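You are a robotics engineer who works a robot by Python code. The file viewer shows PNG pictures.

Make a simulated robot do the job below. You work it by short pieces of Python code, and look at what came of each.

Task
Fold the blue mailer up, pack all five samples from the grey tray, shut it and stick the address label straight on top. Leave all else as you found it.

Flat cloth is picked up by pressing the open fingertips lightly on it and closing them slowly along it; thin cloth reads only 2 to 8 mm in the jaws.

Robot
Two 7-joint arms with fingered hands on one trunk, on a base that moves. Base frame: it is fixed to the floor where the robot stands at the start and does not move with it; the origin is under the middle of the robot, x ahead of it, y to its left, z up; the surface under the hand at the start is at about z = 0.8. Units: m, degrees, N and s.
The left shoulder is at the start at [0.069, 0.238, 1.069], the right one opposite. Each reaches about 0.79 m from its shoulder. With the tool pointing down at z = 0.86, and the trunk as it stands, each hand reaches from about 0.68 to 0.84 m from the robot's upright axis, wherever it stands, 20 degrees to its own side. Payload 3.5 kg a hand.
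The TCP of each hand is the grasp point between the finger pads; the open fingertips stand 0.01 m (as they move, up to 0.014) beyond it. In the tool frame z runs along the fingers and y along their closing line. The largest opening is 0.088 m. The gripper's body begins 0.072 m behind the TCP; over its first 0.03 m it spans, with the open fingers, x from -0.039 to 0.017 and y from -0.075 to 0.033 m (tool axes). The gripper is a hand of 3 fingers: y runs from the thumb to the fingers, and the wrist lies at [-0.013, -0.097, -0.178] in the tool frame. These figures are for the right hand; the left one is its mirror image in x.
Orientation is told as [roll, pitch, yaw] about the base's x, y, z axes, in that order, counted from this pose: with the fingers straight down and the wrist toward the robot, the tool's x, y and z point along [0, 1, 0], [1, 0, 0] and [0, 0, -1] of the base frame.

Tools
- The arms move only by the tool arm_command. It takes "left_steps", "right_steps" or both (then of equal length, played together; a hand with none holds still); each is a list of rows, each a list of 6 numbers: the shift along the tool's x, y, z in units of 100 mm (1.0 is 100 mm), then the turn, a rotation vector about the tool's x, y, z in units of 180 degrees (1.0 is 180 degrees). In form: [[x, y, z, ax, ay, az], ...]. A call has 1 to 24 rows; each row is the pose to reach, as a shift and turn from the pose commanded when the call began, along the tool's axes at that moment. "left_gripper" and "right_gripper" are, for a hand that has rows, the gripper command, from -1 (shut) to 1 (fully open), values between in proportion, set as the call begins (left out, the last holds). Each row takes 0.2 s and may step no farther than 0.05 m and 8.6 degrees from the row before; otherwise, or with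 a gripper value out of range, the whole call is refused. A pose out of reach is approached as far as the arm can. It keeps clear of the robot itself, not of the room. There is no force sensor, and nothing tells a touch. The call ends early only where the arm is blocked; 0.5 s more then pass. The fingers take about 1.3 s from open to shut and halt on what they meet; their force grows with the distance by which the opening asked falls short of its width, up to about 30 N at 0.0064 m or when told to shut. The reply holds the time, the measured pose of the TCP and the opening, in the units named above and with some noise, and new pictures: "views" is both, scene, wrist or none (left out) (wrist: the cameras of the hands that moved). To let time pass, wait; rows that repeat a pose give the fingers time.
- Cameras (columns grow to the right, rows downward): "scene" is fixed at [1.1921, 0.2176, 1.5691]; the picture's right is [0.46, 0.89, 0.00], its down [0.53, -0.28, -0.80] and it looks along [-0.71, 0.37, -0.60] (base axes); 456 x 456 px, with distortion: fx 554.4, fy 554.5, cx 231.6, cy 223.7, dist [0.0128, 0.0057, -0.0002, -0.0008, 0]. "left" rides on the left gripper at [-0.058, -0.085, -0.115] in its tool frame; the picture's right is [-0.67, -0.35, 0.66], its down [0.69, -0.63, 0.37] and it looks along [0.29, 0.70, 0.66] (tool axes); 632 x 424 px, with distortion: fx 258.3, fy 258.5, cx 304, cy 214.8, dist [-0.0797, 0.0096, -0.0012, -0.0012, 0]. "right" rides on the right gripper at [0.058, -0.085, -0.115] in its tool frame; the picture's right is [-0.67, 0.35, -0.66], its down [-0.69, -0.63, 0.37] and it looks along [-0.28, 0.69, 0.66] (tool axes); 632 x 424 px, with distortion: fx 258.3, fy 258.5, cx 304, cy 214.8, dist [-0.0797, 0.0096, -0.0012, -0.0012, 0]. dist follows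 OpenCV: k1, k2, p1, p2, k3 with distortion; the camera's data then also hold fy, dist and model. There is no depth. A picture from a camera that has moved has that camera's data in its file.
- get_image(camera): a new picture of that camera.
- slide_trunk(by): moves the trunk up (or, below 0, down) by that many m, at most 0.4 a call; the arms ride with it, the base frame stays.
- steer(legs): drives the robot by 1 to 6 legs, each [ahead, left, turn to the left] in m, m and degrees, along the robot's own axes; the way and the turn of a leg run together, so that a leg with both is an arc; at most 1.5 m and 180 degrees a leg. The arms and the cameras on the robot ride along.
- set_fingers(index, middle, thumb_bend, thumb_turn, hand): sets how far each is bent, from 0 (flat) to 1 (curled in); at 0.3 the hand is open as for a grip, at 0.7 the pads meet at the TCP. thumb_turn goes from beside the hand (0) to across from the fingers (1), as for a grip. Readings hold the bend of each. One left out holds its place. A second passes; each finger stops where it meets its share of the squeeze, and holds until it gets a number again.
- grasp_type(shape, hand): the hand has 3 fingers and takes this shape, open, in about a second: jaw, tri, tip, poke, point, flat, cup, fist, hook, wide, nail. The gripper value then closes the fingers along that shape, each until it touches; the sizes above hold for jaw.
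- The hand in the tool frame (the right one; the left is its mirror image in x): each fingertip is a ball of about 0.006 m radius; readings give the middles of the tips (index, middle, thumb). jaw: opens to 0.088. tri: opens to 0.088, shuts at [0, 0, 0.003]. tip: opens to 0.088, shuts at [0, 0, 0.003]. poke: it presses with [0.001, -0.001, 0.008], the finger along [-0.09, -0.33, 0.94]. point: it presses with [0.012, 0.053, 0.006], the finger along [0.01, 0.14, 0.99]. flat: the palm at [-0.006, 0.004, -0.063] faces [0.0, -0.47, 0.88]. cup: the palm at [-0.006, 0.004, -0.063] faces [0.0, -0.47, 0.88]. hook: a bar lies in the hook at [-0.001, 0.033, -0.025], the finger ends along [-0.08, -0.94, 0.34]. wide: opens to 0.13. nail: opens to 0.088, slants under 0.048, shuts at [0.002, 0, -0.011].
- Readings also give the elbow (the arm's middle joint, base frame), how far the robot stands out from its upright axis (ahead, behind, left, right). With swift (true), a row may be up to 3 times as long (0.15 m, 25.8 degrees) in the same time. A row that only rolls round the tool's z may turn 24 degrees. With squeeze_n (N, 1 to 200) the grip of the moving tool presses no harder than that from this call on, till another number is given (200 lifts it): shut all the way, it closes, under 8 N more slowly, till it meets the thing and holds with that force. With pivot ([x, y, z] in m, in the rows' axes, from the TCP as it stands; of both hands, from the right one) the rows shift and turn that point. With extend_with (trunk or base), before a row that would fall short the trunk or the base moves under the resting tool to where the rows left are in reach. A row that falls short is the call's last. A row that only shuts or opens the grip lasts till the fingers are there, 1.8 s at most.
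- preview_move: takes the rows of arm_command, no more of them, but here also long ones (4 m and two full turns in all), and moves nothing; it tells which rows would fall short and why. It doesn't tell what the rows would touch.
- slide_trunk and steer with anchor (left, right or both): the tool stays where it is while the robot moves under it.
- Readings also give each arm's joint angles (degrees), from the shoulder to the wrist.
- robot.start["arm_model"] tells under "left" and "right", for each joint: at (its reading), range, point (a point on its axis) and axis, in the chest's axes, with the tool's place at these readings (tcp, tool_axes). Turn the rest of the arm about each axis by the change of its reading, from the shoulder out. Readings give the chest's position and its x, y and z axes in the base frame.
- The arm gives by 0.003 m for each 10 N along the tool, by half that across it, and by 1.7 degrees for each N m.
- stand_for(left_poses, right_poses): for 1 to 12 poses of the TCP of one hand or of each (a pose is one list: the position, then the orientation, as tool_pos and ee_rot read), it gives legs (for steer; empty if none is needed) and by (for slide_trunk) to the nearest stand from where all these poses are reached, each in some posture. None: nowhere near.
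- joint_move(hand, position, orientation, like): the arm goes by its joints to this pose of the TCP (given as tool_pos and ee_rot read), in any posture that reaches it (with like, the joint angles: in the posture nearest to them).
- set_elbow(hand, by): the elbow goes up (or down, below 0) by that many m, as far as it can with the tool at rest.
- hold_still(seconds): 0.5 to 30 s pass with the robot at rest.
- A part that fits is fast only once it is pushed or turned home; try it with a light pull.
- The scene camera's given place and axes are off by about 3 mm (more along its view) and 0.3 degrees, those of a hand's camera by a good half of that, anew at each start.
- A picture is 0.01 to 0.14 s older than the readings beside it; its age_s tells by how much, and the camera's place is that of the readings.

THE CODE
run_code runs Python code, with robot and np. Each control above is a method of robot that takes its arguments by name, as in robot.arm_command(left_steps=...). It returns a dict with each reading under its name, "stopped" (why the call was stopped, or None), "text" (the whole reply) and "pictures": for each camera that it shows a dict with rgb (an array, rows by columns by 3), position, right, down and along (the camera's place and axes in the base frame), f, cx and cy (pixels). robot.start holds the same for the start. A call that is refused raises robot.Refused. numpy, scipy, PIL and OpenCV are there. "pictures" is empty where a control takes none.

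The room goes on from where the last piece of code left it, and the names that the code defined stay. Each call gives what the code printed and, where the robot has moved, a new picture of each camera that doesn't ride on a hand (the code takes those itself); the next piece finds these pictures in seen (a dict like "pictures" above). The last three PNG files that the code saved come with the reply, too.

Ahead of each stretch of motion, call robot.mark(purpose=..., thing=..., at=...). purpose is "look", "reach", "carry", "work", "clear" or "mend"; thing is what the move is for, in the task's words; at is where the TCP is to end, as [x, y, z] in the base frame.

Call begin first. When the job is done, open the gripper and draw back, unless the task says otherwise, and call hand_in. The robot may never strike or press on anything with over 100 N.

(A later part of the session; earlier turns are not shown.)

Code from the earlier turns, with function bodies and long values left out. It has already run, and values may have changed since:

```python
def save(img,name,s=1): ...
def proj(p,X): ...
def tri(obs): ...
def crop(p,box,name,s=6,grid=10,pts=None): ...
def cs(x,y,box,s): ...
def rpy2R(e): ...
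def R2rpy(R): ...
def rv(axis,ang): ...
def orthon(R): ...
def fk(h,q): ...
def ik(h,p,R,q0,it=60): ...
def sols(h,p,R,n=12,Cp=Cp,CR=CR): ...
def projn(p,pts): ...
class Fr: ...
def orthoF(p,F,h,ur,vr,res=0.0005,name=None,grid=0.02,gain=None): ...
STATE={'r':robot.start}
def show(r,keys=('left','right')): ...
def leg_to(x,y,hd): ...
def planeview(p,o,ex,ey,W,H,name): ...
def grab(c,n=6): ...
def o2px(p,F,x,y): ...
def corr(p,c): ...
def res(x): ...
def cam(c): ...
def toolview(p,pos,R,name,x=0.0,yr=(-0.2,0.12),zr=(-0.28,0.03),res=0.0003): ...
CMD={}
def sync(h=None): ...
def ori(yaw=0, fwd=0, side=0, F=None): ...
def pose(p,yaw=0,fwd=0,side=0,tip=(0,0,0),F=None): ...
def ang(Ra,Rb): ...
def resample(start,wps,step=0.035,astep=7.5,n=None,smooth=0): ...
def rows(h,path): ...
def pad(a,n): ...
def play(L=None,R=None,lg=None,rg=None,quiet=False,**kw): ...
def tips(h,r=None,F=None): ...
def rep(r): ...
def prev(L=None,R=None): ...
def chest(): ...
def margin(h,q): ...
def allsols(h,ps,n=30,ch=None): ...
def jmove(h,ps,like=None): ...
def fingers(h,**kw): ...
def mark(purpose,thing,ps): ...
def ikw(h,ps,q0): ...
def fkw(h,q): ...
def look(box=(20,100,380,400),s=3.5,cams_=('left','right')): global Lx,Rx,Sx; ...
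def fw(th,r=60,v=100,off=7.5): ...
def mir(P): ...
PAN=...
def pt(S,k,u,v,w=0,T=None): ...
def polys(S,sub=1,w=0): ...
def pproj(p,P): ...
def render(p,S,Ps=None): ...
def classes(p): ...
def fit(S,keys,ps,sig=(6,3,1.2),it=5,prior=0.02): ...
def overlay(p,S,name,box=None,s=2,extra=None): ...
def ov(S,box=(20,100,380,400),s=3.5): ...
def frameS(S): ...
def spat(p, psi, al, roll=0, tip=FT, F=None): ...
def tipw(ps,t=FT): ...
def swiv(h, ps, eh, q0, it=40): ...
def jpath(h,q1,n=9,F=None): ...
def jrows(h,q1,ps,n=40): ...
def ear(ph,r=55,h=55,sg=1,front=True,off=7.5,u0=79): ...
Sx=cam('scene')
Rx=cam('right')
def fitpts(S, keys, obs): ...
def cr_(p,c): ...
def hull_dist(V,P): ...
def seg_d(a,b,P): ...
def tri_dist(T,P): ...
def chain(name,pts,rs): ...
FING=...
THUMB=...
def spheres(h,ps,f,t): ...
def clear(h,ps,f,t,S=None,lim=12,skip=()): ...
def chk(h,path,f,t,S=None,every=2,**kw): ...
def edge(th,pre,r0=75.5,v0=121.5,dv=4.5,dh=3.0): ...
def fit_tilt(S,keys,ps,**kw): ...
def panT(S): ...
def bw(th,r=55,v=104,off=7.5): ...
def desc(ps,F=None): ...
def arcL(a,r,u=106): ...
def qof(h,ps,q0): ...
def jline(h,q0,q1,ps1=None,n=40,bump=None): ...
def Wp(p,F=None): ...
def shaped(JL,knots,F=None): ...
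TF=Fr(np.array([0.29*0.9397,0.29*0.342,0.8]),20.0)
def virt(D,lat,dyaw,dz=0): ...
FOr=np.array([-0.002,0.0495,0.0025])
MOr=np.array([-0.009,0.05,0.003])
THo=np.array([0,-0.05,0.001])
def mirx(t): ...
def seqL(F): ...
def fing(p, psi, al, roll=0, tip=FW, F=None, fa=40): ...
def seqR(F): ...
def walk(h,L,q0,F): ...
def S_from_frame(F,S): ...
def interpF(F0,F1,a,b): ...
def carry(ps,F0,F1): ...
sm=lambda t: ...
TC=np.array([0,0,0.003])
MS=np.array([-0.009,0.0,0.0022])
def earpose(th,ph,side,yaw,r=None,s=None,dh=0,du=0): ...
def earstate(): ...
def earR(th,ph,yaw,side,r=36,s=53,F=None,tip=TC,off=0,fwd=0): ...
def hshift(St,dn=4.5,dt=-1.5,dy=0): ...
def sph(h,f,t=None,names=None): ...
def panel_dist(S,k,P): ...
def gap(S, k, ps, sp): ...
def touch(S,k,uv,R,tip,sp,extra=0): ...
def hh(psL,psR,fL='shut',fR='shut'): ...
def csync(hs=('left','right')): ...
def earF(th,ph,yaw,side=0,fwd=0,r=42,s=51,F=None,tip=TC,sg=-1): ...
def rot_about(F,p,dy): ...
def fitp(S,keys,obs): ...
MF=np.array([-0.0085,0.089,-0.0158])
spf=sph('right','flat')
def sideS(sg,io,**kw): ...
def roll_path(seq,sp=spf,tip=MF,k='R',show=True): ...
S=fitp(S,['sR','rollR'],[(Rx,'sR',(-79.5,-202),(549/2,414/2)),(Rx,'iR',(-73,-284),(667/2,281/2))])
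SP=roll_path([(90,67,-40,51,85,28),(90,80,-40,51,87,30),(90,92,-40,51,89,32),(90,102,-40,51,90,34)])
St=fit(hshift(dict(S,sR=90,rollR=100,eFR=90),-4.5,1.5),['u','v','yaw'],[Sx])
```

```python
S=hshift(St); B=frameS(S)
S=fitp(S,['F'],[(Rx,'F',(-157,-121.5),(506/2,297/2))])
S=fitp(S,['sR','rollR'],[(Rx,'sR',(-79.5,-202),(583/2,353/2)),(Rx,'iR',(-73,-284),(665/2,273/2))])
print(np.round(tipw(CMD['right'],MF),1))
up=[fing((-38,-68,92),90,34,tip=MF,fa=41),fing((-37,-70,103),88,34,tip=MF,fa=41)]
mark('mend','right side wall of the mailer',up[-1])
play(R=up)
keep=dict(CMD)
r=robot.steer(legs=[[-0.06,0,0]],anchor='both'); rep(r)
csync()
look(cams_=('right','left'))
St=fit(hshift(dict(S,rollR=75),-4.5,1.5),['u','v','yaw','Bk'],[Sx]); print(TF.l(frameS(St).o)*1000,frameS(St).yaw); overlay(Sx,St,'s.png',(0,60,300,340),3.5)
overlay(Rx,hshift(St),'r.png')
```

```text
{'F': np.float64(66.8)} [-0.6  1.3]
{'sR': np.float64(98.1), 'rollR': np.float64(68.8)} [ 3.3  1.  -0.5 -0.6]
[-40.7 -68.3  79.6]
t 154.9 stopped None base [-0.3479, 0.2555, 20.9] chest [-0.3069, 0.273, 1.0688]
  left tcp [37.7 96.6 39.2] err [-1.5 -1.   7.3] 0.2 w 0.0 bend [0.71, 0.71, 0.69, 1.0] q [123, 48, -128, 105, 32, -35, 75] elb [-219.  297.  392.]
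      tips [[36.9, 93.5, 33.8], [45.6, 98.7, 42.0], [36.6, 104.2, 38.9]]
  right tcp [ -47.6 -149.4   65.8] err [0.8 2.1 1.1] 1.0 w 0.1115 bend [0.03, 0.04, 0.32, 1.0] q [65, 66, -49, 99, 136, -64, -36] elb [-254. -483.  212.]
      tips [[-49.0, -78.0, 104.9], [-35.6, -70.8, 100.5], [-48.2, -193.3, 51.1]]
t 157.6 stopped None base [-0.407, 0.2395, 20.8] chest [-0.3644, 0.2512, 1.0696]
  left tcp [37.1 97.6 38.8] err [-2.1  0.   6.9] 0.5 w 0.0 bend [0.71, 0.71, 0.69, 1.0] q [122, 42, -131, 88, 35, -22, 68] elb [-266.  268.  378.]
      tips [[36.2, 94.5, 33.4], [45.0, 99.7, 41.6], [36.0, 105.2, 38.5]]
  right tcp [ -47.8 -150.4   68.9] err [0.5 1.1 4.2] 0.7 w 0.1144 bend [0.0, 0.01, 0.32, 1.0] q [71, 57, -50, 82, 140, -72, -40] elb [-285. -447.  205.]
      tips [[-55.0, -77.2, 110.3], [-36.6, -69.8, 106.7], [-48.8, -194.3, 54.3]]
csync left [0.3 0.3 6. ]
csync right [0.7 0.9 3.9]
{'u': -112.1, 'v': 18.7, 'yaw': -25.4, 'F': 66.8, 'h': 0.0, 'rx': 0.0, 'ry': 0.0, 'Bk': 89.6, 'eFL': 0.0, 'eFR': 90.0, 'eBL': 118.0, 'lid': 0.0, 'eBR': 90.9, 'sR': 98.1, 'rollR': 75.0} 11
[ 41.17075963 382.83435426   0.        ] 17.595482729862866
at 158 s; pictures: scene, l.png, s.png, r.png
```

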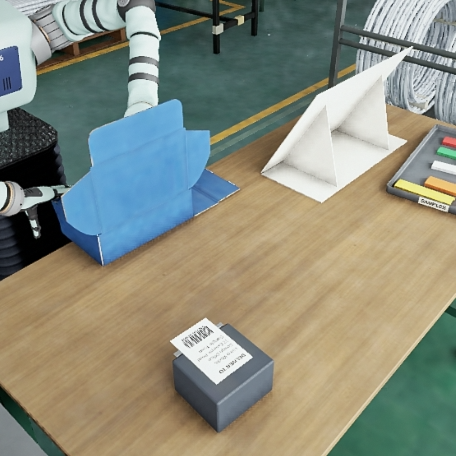

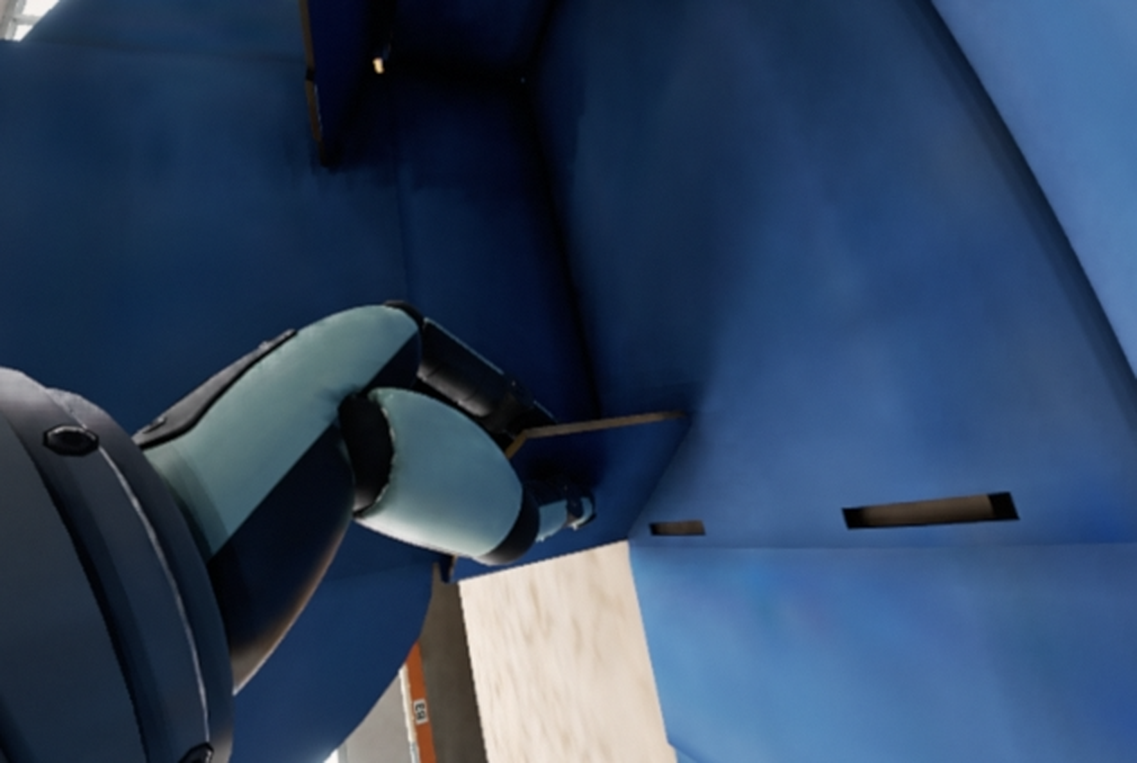

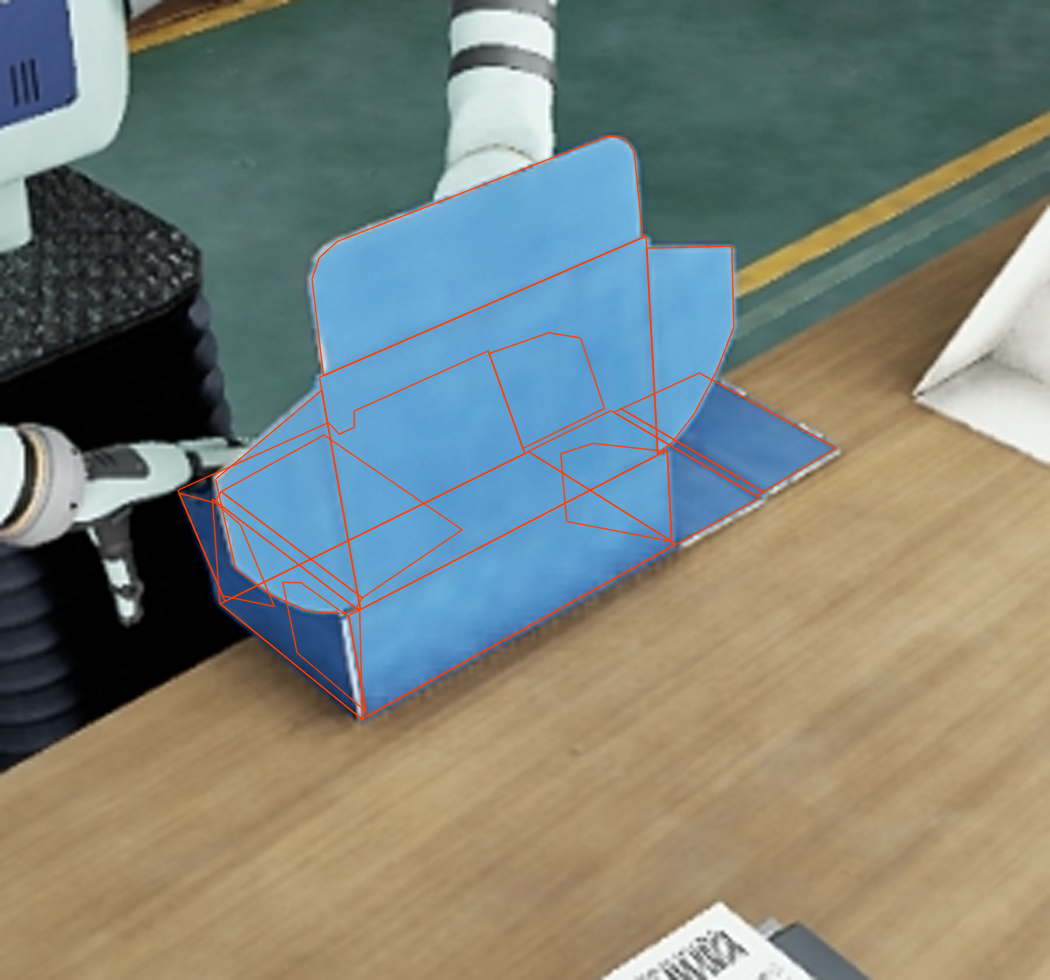

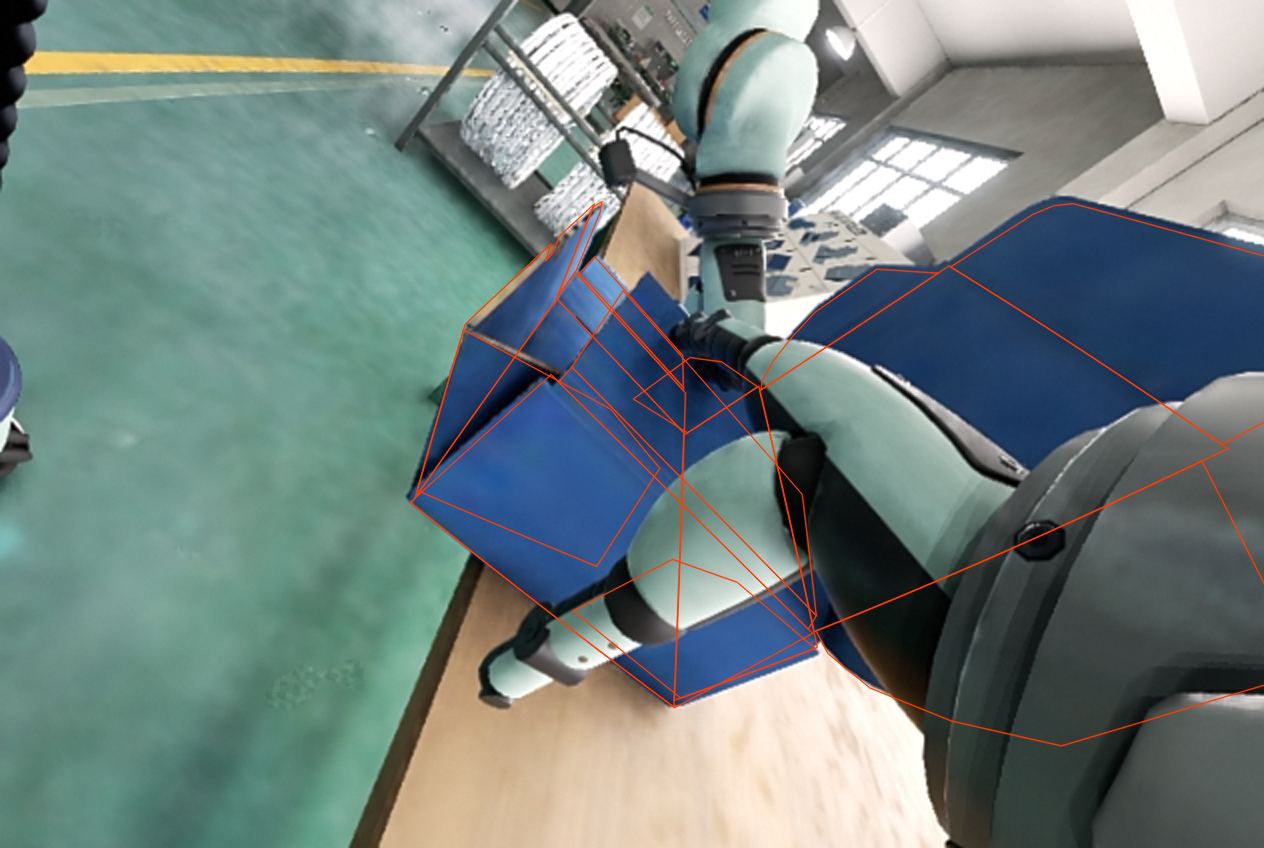

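```python
import inspect
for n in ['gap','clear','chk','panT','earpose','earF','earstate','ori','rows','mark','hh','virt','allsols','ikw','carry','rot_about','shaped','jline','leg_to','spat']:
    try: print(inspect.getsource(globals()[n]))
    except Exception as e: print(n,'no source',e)
print(PAN); print(FING); print(THUMB); print(St); print(S)
print(TC,MF,FOr,MOr,THo,MS)
look(box=(60,130,330,380),s=4)
rep(STATE['r'])
```

```text
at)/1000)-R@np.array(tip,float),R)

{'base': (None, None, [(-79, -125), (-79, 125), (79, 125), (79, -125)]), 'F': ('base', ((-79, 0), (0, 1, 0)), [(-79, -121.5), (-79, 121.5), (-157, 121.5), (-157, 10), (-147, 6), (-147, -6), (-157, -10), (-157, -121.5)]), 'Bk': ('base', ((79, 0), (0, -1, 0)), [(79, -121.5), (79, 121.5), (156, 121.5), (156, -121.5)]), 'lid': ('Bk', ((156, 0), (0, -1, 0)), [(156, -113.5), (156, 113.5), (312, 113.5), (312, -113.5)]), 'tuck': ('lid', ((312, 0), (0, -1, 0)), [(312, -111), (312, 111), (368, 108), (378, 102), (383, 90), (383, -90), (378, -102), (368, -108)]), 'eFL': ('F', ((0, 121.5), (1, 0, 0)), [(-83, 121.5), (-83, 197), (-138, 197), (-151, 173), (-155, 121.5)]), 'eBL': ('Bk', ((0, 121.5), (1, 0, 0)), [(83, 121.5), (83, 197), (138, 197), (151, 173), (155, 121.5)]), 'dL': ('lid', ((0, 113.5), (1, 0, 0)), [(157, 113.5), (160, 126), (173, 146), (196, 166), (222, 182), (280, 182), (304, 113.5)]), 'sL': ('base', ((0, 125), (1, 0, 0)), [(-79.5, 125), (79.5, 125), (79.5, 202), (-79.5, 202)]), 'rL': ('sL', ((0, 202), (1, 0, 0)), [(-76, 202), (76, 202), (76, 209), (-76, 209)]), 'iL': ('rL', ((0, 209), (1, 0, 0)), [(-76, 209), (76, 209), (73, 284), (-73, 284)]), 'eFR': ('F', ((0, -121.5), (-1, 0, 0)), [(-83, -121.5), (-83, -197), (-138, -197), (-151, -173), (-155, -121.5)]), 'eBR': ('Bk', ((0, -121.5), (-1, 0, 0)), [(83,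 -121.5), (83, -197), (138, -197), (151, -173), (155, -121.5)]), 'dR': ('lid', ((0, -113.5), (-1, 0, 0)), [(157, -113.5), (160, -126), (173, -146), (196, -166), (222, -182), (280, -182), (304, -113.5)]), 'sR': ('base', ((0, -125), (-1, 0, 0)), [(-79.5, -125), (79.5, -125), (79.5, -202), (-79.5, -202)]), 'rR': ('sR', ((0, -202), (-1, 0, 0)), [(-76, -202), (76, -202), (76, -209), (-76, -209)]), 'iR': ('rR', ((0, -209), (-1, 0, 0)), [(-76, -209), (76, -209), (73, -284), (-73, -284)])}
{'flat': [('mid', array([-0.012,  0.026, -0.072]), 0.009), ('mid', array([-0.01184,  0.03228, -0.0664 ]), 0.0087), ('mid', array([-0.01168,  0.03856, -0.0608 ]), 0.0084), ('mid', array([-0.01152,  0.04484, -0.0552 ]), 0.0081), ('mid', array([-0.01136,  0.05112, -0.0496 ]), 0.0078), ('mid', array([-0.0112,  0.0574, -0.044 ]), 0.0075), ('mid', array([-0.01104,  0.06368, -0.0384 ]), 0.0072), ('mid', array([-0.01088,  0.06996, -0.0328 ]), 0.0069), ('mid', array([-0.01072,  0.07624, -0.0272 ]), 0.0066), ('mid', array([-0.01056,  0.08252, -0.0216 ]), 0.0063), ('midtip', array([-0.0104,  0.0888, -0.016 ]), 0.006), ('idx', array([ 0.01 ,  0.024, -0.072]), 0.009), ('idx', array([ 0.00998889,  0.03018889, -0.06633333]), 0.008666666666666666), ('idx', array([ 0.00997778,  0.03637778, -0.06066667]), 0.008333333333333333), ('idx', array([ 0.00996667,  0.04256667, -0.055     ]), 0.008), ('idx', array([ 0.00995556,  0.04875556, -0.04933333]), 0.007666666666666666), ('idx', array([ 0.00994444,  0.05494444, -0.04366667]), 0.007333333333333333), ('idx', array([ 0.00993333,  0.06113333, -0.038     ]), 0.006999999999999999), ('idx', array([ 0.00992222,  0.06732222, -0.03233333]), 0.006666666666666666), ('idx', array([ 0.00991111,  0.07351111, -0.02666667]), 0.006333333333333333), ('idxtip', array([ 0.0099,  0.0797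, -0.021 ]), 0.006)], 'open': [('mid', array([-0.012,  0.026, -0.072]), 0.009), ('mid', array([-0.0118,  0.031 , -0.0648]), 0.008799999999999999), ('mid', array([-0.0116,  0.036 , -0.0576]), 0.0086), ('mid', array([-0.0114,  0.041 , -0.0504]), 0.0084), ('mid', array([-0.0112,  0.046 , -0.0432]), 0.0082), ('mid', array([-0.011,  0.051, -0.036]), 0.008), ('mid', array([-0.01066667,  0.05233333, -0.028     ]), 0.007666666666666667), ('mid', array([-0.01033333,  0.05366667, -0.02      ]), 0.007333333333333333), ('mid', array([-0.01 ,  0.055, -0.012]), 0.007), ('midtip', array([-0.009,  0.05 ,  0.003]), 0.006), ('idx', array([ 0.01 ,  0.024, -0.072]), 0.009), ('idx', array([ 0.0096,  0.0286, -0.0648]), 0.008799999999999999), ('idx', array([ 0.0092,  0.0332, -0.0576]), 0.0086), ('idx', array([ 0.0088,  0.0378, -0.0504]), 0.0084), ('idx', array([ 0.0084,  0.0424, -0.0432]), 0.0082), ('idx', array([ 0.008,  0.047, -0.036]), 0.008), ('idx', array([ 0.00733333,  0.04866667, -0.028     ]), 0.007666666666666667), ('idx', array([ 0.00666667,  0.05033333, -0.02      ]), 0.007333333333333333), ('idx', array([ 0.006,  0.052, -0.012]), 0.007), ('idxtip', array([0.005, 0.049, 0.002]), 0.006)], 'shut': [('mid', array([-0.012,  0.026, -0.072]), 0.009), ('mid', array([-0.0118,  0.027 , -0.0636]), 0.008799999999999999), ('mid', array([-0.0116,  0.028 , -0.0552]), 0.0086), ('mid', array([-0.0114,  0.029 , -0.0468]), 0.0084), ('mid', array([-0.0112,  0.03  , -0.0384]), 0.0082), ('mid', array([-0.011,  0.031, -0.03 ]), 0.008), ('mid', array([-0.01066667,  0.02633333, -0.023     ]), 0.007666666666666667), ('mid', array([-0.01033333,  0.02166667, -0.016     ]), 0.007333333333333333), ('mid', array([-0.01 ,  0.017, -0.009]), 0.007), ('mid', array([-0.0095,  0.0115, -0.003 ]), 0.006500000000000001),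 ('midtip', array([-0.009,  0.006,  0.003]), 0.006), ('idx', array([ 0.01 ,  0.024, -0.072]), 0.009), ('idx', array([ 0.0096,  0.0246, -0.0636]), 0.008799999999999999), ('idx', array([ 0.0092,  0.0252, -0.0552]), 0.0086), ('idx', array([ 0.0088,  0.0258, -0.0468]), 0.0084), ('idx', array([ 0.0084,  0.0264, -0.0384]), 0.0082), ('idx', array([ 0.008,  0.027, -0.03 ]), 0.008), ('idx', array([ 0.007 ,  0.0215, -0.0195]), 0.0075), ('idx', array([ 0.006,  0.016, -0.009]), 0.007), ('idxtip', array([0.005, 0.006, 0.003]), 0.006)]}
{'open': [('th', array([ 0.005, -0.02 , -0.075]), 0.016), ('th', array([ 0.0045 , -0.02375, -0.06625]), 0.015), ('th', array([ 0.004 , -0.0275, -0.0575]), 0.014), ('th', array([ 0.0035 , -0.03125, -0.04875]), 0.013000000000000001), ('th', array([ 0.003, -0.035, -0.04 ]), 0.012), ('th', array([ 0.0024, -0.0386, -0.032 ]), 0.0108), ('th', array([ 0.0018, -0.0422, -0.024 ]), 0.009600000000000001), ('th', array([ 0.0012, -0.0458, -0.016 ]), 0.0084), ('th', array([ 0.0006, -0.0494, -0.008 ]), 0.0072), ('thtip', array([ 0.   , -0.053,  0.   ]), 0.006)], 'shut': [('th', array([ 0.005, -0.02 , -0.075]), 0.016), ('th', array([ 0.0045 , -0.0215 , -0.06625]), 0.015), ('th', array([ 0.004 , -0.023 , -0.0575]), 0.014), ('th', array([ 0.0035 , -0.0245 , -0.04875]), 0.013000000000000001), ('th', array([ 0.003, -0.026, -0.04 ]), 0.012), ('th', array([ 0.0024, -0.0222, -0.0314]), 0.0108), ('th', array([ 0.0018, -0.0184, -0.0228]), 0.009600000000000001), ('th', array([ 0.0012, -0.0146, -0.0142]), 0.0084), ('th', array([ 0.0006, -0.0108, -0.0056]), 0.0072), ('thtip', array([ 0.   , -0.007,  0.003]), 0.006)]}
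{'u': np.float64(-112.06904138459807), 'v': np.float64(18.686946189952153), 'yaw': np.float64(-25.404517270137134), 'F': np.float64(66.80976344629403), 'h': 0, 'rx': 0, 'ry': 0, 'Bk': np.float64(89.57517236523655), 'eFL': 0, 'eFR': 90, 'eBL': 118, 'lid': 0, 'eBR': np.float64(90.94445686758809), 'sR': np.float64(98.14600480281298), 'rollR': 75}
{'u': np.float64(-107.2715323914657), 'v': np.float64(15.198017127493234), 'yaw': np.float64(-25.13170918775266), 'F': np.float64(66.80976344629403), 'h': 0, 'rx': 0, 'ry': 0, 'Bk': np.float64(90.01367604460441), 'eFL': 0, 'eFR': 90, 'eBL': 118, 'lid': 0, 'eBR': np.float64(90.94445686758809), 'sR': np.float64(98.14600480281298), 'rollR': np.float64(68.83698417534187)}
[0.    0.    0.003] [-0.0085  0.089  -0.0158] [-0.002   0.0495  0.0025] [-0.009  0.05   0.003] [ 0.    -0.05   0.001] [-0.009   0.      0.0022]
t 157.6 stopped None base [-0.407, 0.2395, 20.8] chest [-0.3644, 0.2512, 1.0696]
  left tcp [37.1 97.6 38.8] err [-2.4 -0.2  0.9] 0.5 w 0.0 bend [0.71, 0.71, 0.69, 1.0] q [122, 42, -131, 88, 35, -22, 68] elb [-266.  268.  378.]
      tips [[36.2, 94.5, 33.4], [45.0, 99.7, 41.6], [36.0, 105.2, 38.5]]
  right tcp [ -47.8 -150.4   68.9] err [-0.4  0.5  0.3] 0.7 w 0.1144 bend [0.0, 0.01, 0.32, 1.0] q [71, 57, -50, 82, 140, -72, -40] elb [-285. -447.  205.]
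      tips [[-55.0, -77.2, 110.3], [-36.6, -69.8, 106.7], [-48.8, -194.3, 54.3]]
at 158 s; pictures: l.png, r.png, s.png
```

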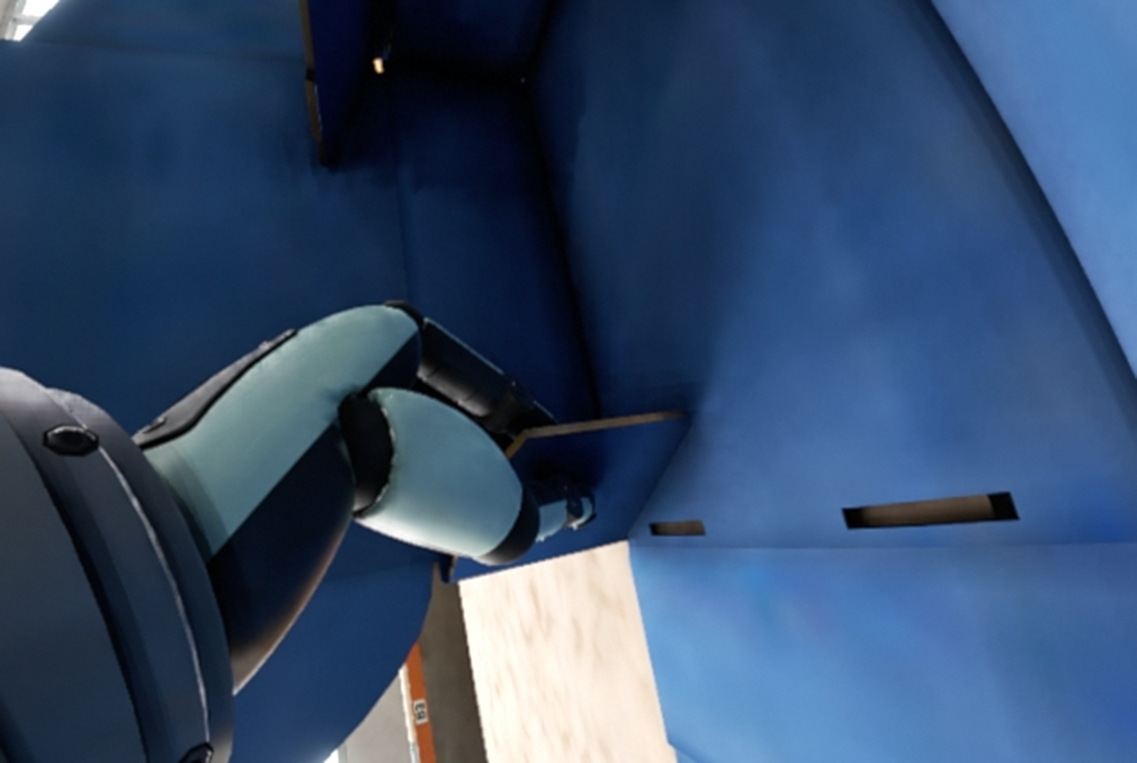

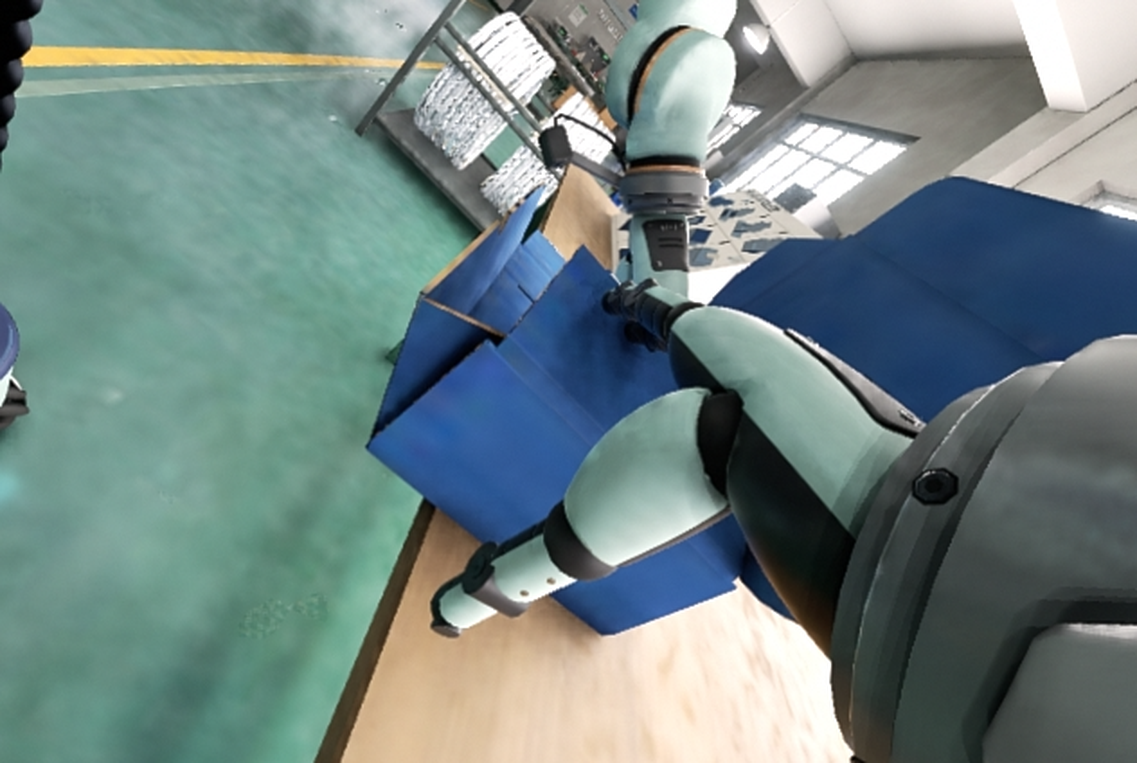

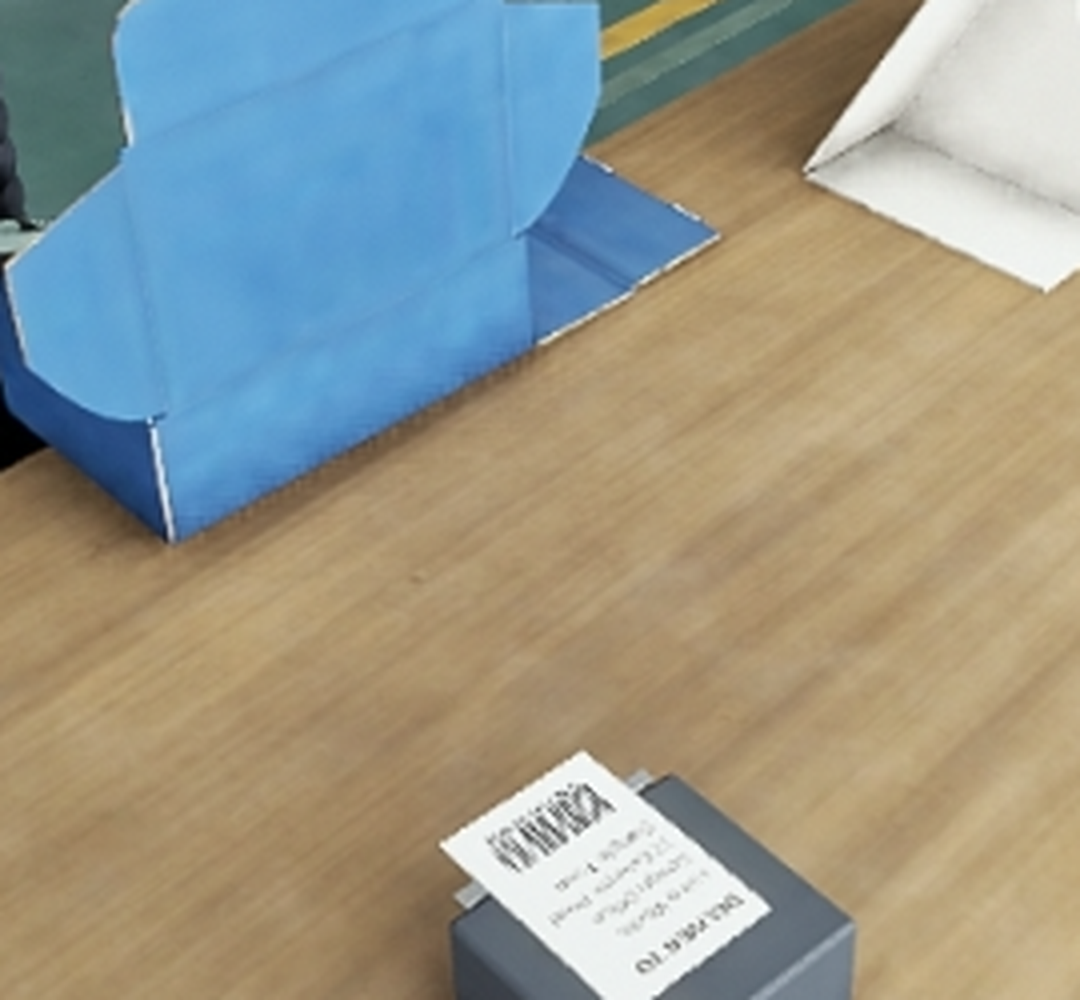

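```python
S=dict(S,sR=91,rollR=70,F=66.5)
pl=(CMD['left'][0]+np.array([0,0,-0.006]),CMD['left'][1])
wp=[]
for f in np.linspace(0,1,10)[1:]:
    psi=88+(26-88)*f
    wp.append(fing((-36.6+1.6*f,-69.8+1.8*f,106.5-3.0*f),psi,34-2*f,tip=MF,fa=41))
print(desc(CMD['right']),desc(fing((-36.6,-69.8,106.5),88,34,tip=MF,fa=41)))
chk('right',wp,'flat','open',S,every=1,lim=15)
prev(L=[pl],R=wp)
for p_ in wp: print(np.round(tipw(p_,THo)),np.round(tipw(p_,np.array([0.0099,0.0797,-0.021]))))
```

```text
([-47.0, -151.0, 69.0], [[-1.0, 0.03, 0.0], [0.03, 0.97, 0.26], [0.01, 0.26, -0.97]]) ([-48.0, -151.0, 68.0], [[-1.0, 0.03, 0.0], [0.03, 0.97, 0.26], [0.01, 0.26, -0.97]])
0 [69, 60, -51, 89, 132, -62, -33]  iR:mid 3,midtip -3,idx 8,idxtip 2
1 [69, 64, -53, 97, 123, -52, -24]  iR:mid 3,midtip -3,idx 6,idxtip 1
2 [69, 67, -56, 104, 111, -44, -12]  iR:mid 2,midtip -3,idx 5,idxtip -1
3 [71, 69, -61, 110, 94, -38, 7]  iR:mid 2,midtip -4,idx 4,idxtip -2
4 [72, 70, -62, 115, 76, -39, 30]  iR:mid 1,midtip -4,idx 2,idxtip -3
5 [70, 68, -60, 120, 63, -46, 50]  iR:mid 1,midtip -4,idx 1,idxtip -4
6 [68, 65, -59, 124, 55, -57, 65]  iR:mid 0,midtip -5,idx -1,idxtip -5
7 [68, 61, -58, 126, 51, -69, 78]  iR:mid 0,midtip -5,idx -2,idxtip -7
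8 [68, 56, -58, 127, 50, -81, 90]  iR:mid -1,midtip -5,idx -4,idxtip -7
every row is in reach
left fingertips at the last pose, as now bent (base frame): [[0.194, 0.576, 0.827], [0.201, 0.583, 0.835], [0.19, 0.586, 0.831]]
right fingertips at the last pose, as now bent (base frame): [[0.154, 0.405, 0.906], [0.174, 0.398, 0.902], [0.078, 0.319, 0.847]]
[ -65. -196.   53.] [-56. -77. 109.]
[ -80. -192.   53.] [-57. -74. 108.]
[ -94. -185.   52.] [-57. -72. 108.]
[-107. -177.   51.] [-57. -69. 108.]
[-119. -167.   50.] [-57. -66. 107.]
[-130. -156.   49.] [-56. -64. 107.]
[-140. -144.   48.] [-55. -61. 107.]
[-147. -131.   48.] [-54. -58. 106.]
[-154. -116.   47.] [-52. -56. 106.]
at 158 s; pictures: scene
```

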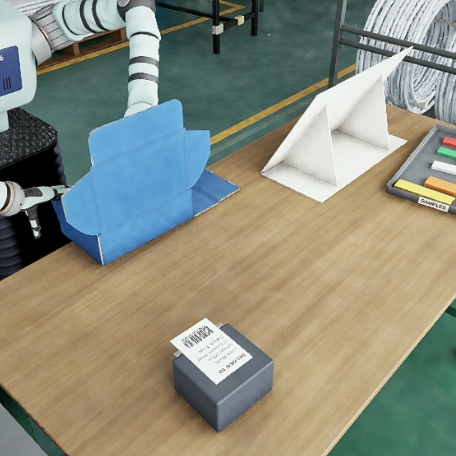

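```python
print([ (j['range']) for j in robot.start['arm_model']['right']['joints']] if 'joints' in robot.start['arm_model']['right'] else robot.start['arm_model']['right'].keys())
wp=[]
for f in np.linspace(0,1,11)[1:]:
    psi=88+(28-88)*f
    wp.append(fing((-36.6+1.6*f,-69.8+1.0*f,106.5-2.0*f),psi,34-2*f,roll=8*f,tip=MF,fa=41))
chk('right',wp,'flat','open',S,every=3,lim=15)
print(np.round(tipw(wp[-1],THo)))
path=[CMD['right']]+wp
mark('work','fold the right side wall of the blue mailer',wp[-1])
r=play(L=[pl]*len(path),R=path)
look(box=(30,100,330,380),s=3.5)
```

```text
dict_keys(['at', 'range', 'point', 'axis', 'slides', 'tcp', 'tool_axes'])
0 [70, 60, -51, 88, 133, -63, -33]  iR:mid 3,midtip -3,idx 8,idxtip 2
3 [71, 69, -59, 107, 104, -40, 0]  iR:mid 2,midtip -3,idx 5,idxtip 0
6 [69, 68, -60, 121, 62, -47, 57]  iR:mid 1,midtip -4,idx 2,idxtip -2
9 [67, 57, -58, 127, 50, -78, 94]  iR:mid 0,midtip -4,idx 0,idxtip -5
[-158. -107.   50.]
t 161.1 stopped None base [-0.407, 0.2395, 20.8] chest [-0.3642, 0.2511, 1.0694]
  left tcp [38.2 96.3 39.2] err [-1.3 -1.5  7.3] 0.3 w 0.0 bend [0.71, 0.71, 0.69, 1.0] q [121, 42, -130, 89, 34, -23, 68] elb [-269.  275.  378.]
      tips [[37.4, 93.1, 33.8], [46.1, 98.5, 42.1], [37.1, 103.9, 38.9]]
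  right tcp [-114.6  -87.6   65. ] err [-0.4  1.5 -0. ] 0.9 w 0.1153 bend [0.0, 0.0, 0.32, 1.0] q [65, 57, -55, 128, 50, -79, 94] elb [-294. -454.  179.]
      tips [[-50.6, -55.2, 111.1], [-35.5, -68.6, 106.4], [-154.9, -103.7, 49.2]]
at 161 s; pictures: scene, l.png, r.png, s.png
```

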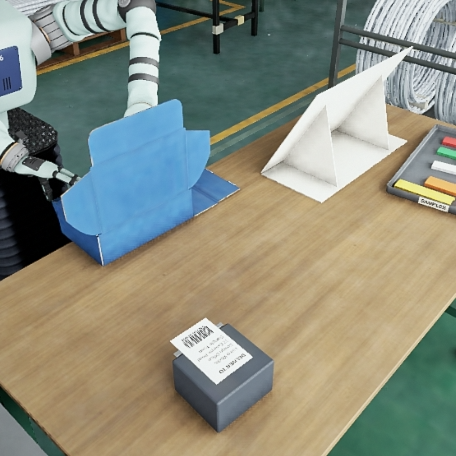

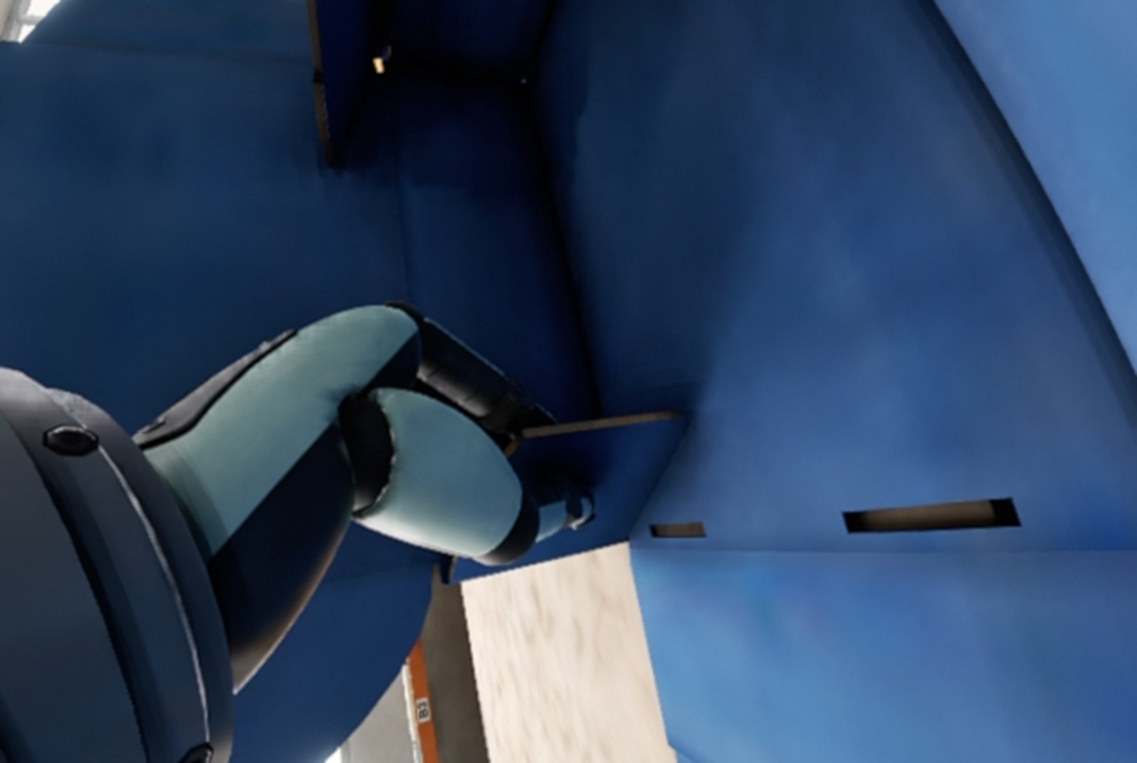

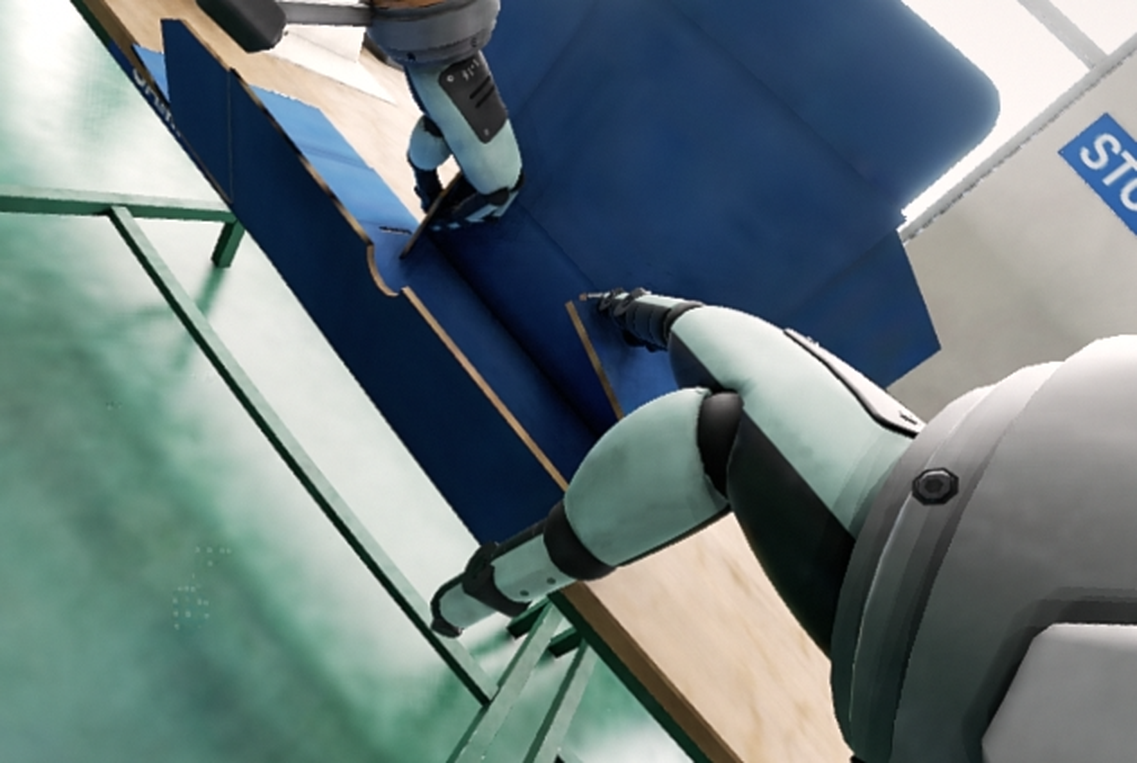

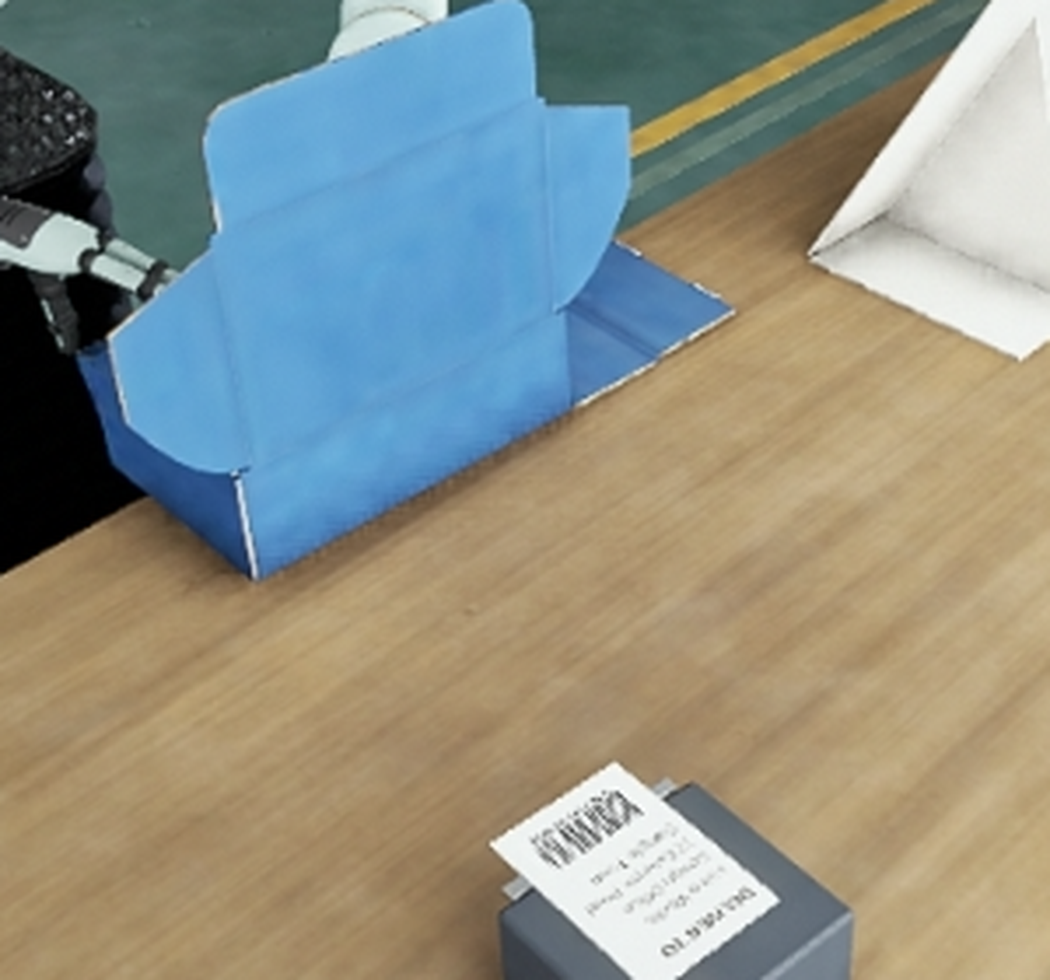

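```python
print(robot.start['arm_model']['right']['range'])
r=STATE['r']; print(r['right_fingertips'])
q=np.array(r['right_joint angles'])
for al in (28,24,20,16,12):
    ps=fing((-35,-68.6,105),28,al,roll=8,tip=MF,fa=41)
    q,ok=ikw('right',ps,q)
    print(al,q.round(),ok,[np.round(tipw(ps,np.array(t))).tolist() for t in ([0,-0.007,0.003],[0,0.006,-0.002],[0,0.016,-0.012])],clear('right',ps,'flat','shut',S,lim=8))
St=fit(hshift(S,-4.5,1.5),['u','v','yaw','F','Bk'],[Sx],sig=(3,1.2))
print(hshift(St))
overlay(Rx,S,'r.png',s=1.8)
```

```text
[[-66.0, 170.0], [-23.0, 147.0], [-147.0, 147.0], [2.0, 144.0], [-164.0, 164.0], [-164.0, 164.0], [-172.0, 172.0]]
[[0.0098, 0.0818, -0.0218], [-0.009, 0.0892, -0.0171], [-0.0005, -0.0462, 0.0022]]
28 [ 63.  56. -56. 128.  43. -76.  94.] True [[-117.0, -89.0, 55.0], [-107.0, -86.0, 64.0], [-101.0, -85.0, 77.0]] F:th 8,thtip 6 | iR:mid 0,midtip -4,idx -1,idxtip -5
24 [ 60.  55. -56. 128.  35. -73.  94.] True [[-114.0, -87.0, 49.0], [-104.0, -85.0, 59.0], [-99.0, -84.0, 72.0]] F:th 7,thtip 5 | iR:mid -1,midtip -4,idx -2,idxtip -5
20 [ 56.  54. -56. 127.  26. -70.  94.] True [[-110.0, -86.0, 44.0], [-101.0, -83.0, 54.0], [-97.0, -83.0, 68.0]] F:th 7,thtip 4 | iR:mid -1,midtip -4,idx -3,idxtip -6
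16 [ 53.  53. -55. 126.  18. -66.  95.] True [[-106.0, -83.0, 39.0], [-98.0, -81.0, 50.0], [-95.0, -82.0, 64.0]] F:th 6,thtip 2 | iR:mid -2,midtip -4,idx -4,idxtip -7
12 [ 50.  52. -55. 125.   9. -63.  96.] True [[-102.0, -81.0, 34.0], [-94.0, -79.0, 46.0], [-92.0, -80.0, 60.0]] F:th 4,thtip 0 | iR:mid -2,midtip -4,idx -6,idxtip -7
{'u': -112.4, 'v': 18.7, 'yaw': -25.5, 'F': 69.8, 'h': 0.0, 'rx': 0.0, 'ry': 0.0, 'Bk': 89.5, 'eFL': 0.0, 'eFR': 90.0, 'eBL': 118.0, 'lid': 0.0, 'eBR': 90.9, 'sR': 91.0, 'rollR': 70.0} 12
{'u': np.float64(-108.80653382508306), 'v': np.float64(15.526960637420252), 'yaw': np.float64(-25.520562073335153), 'F': np.float64(69.79136768212676), 'h': 0, 'rx': 0, 'ry': 0, 'Bk': np.float64(89.48310290435866), 'eFL': 0, 'eFR': 90, 'eBL': 118, 'lid': 0, 'eBR': np.float64(90.94445686758809), 'sR': 91, 'rollR': 70}
at 161 s; pictures: r.png
```

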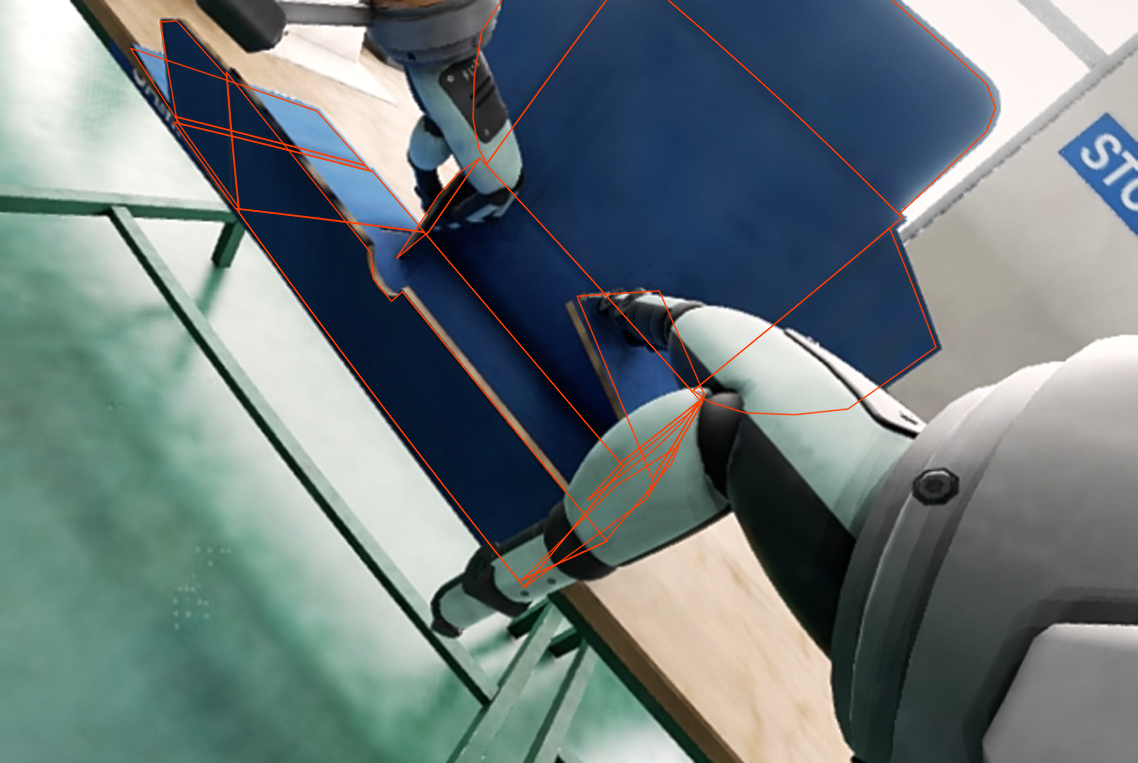

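```python
ps=fing((-35,-68.6,105),28,20,roll=8,tip=MF,fa=41)
mark('work','stand the front wall of the blue mailer upright',ps)
r=play(R=resample(CMD['right'],[ps],n=3),quiet=True)
r=fingers('right',thumb_bend=0.87); rep(r)
look(box=(30,100,330,380),s=3.5,cams_=('right','left'))
```

```text
right [0.0, 0.0, 0.74, 0.84] [[0.0098, 0.0841, -0.025], [-0.0094, 0.0894, -0.0189], [0.0026, -0.0045, 0.0027]] None
t 163.8 stopped None base [-0.407, 0.2395, 20.8] chest [-0.3642, 0.2509, 1.0694]
  left tcp [38.2 96.1 39.1] err [-1.4 -1.7  7.2] 0.3 w 0.0 bend [0.71, 0.71, 0.69, 1.0] q [121, 42, -130, 89, 34, -23, 68] elb [-269.  275.  378.]
      tips [[37.4, 92.9, 33.7], [46.8, 98.3, 42.7], [37.1, 103.7, 38.8]]
  right tcp [-105.4  -83.    49.6] err [-0.   1.3 -0.3] 0.7 w 0.0772 bend [0.0, 0.0, 0.74, 0.84] q [56, 54, -55, 128, 26, -70, 95] elb [-319. -457.  139.]
      tips [[-49.9, -56.1, 112.8], [-35.2, -69.7, 107.3], [-109.2, -81.2, 45.5]]
at 164 s; pictures: scene, l.png, r.png, s.png
```

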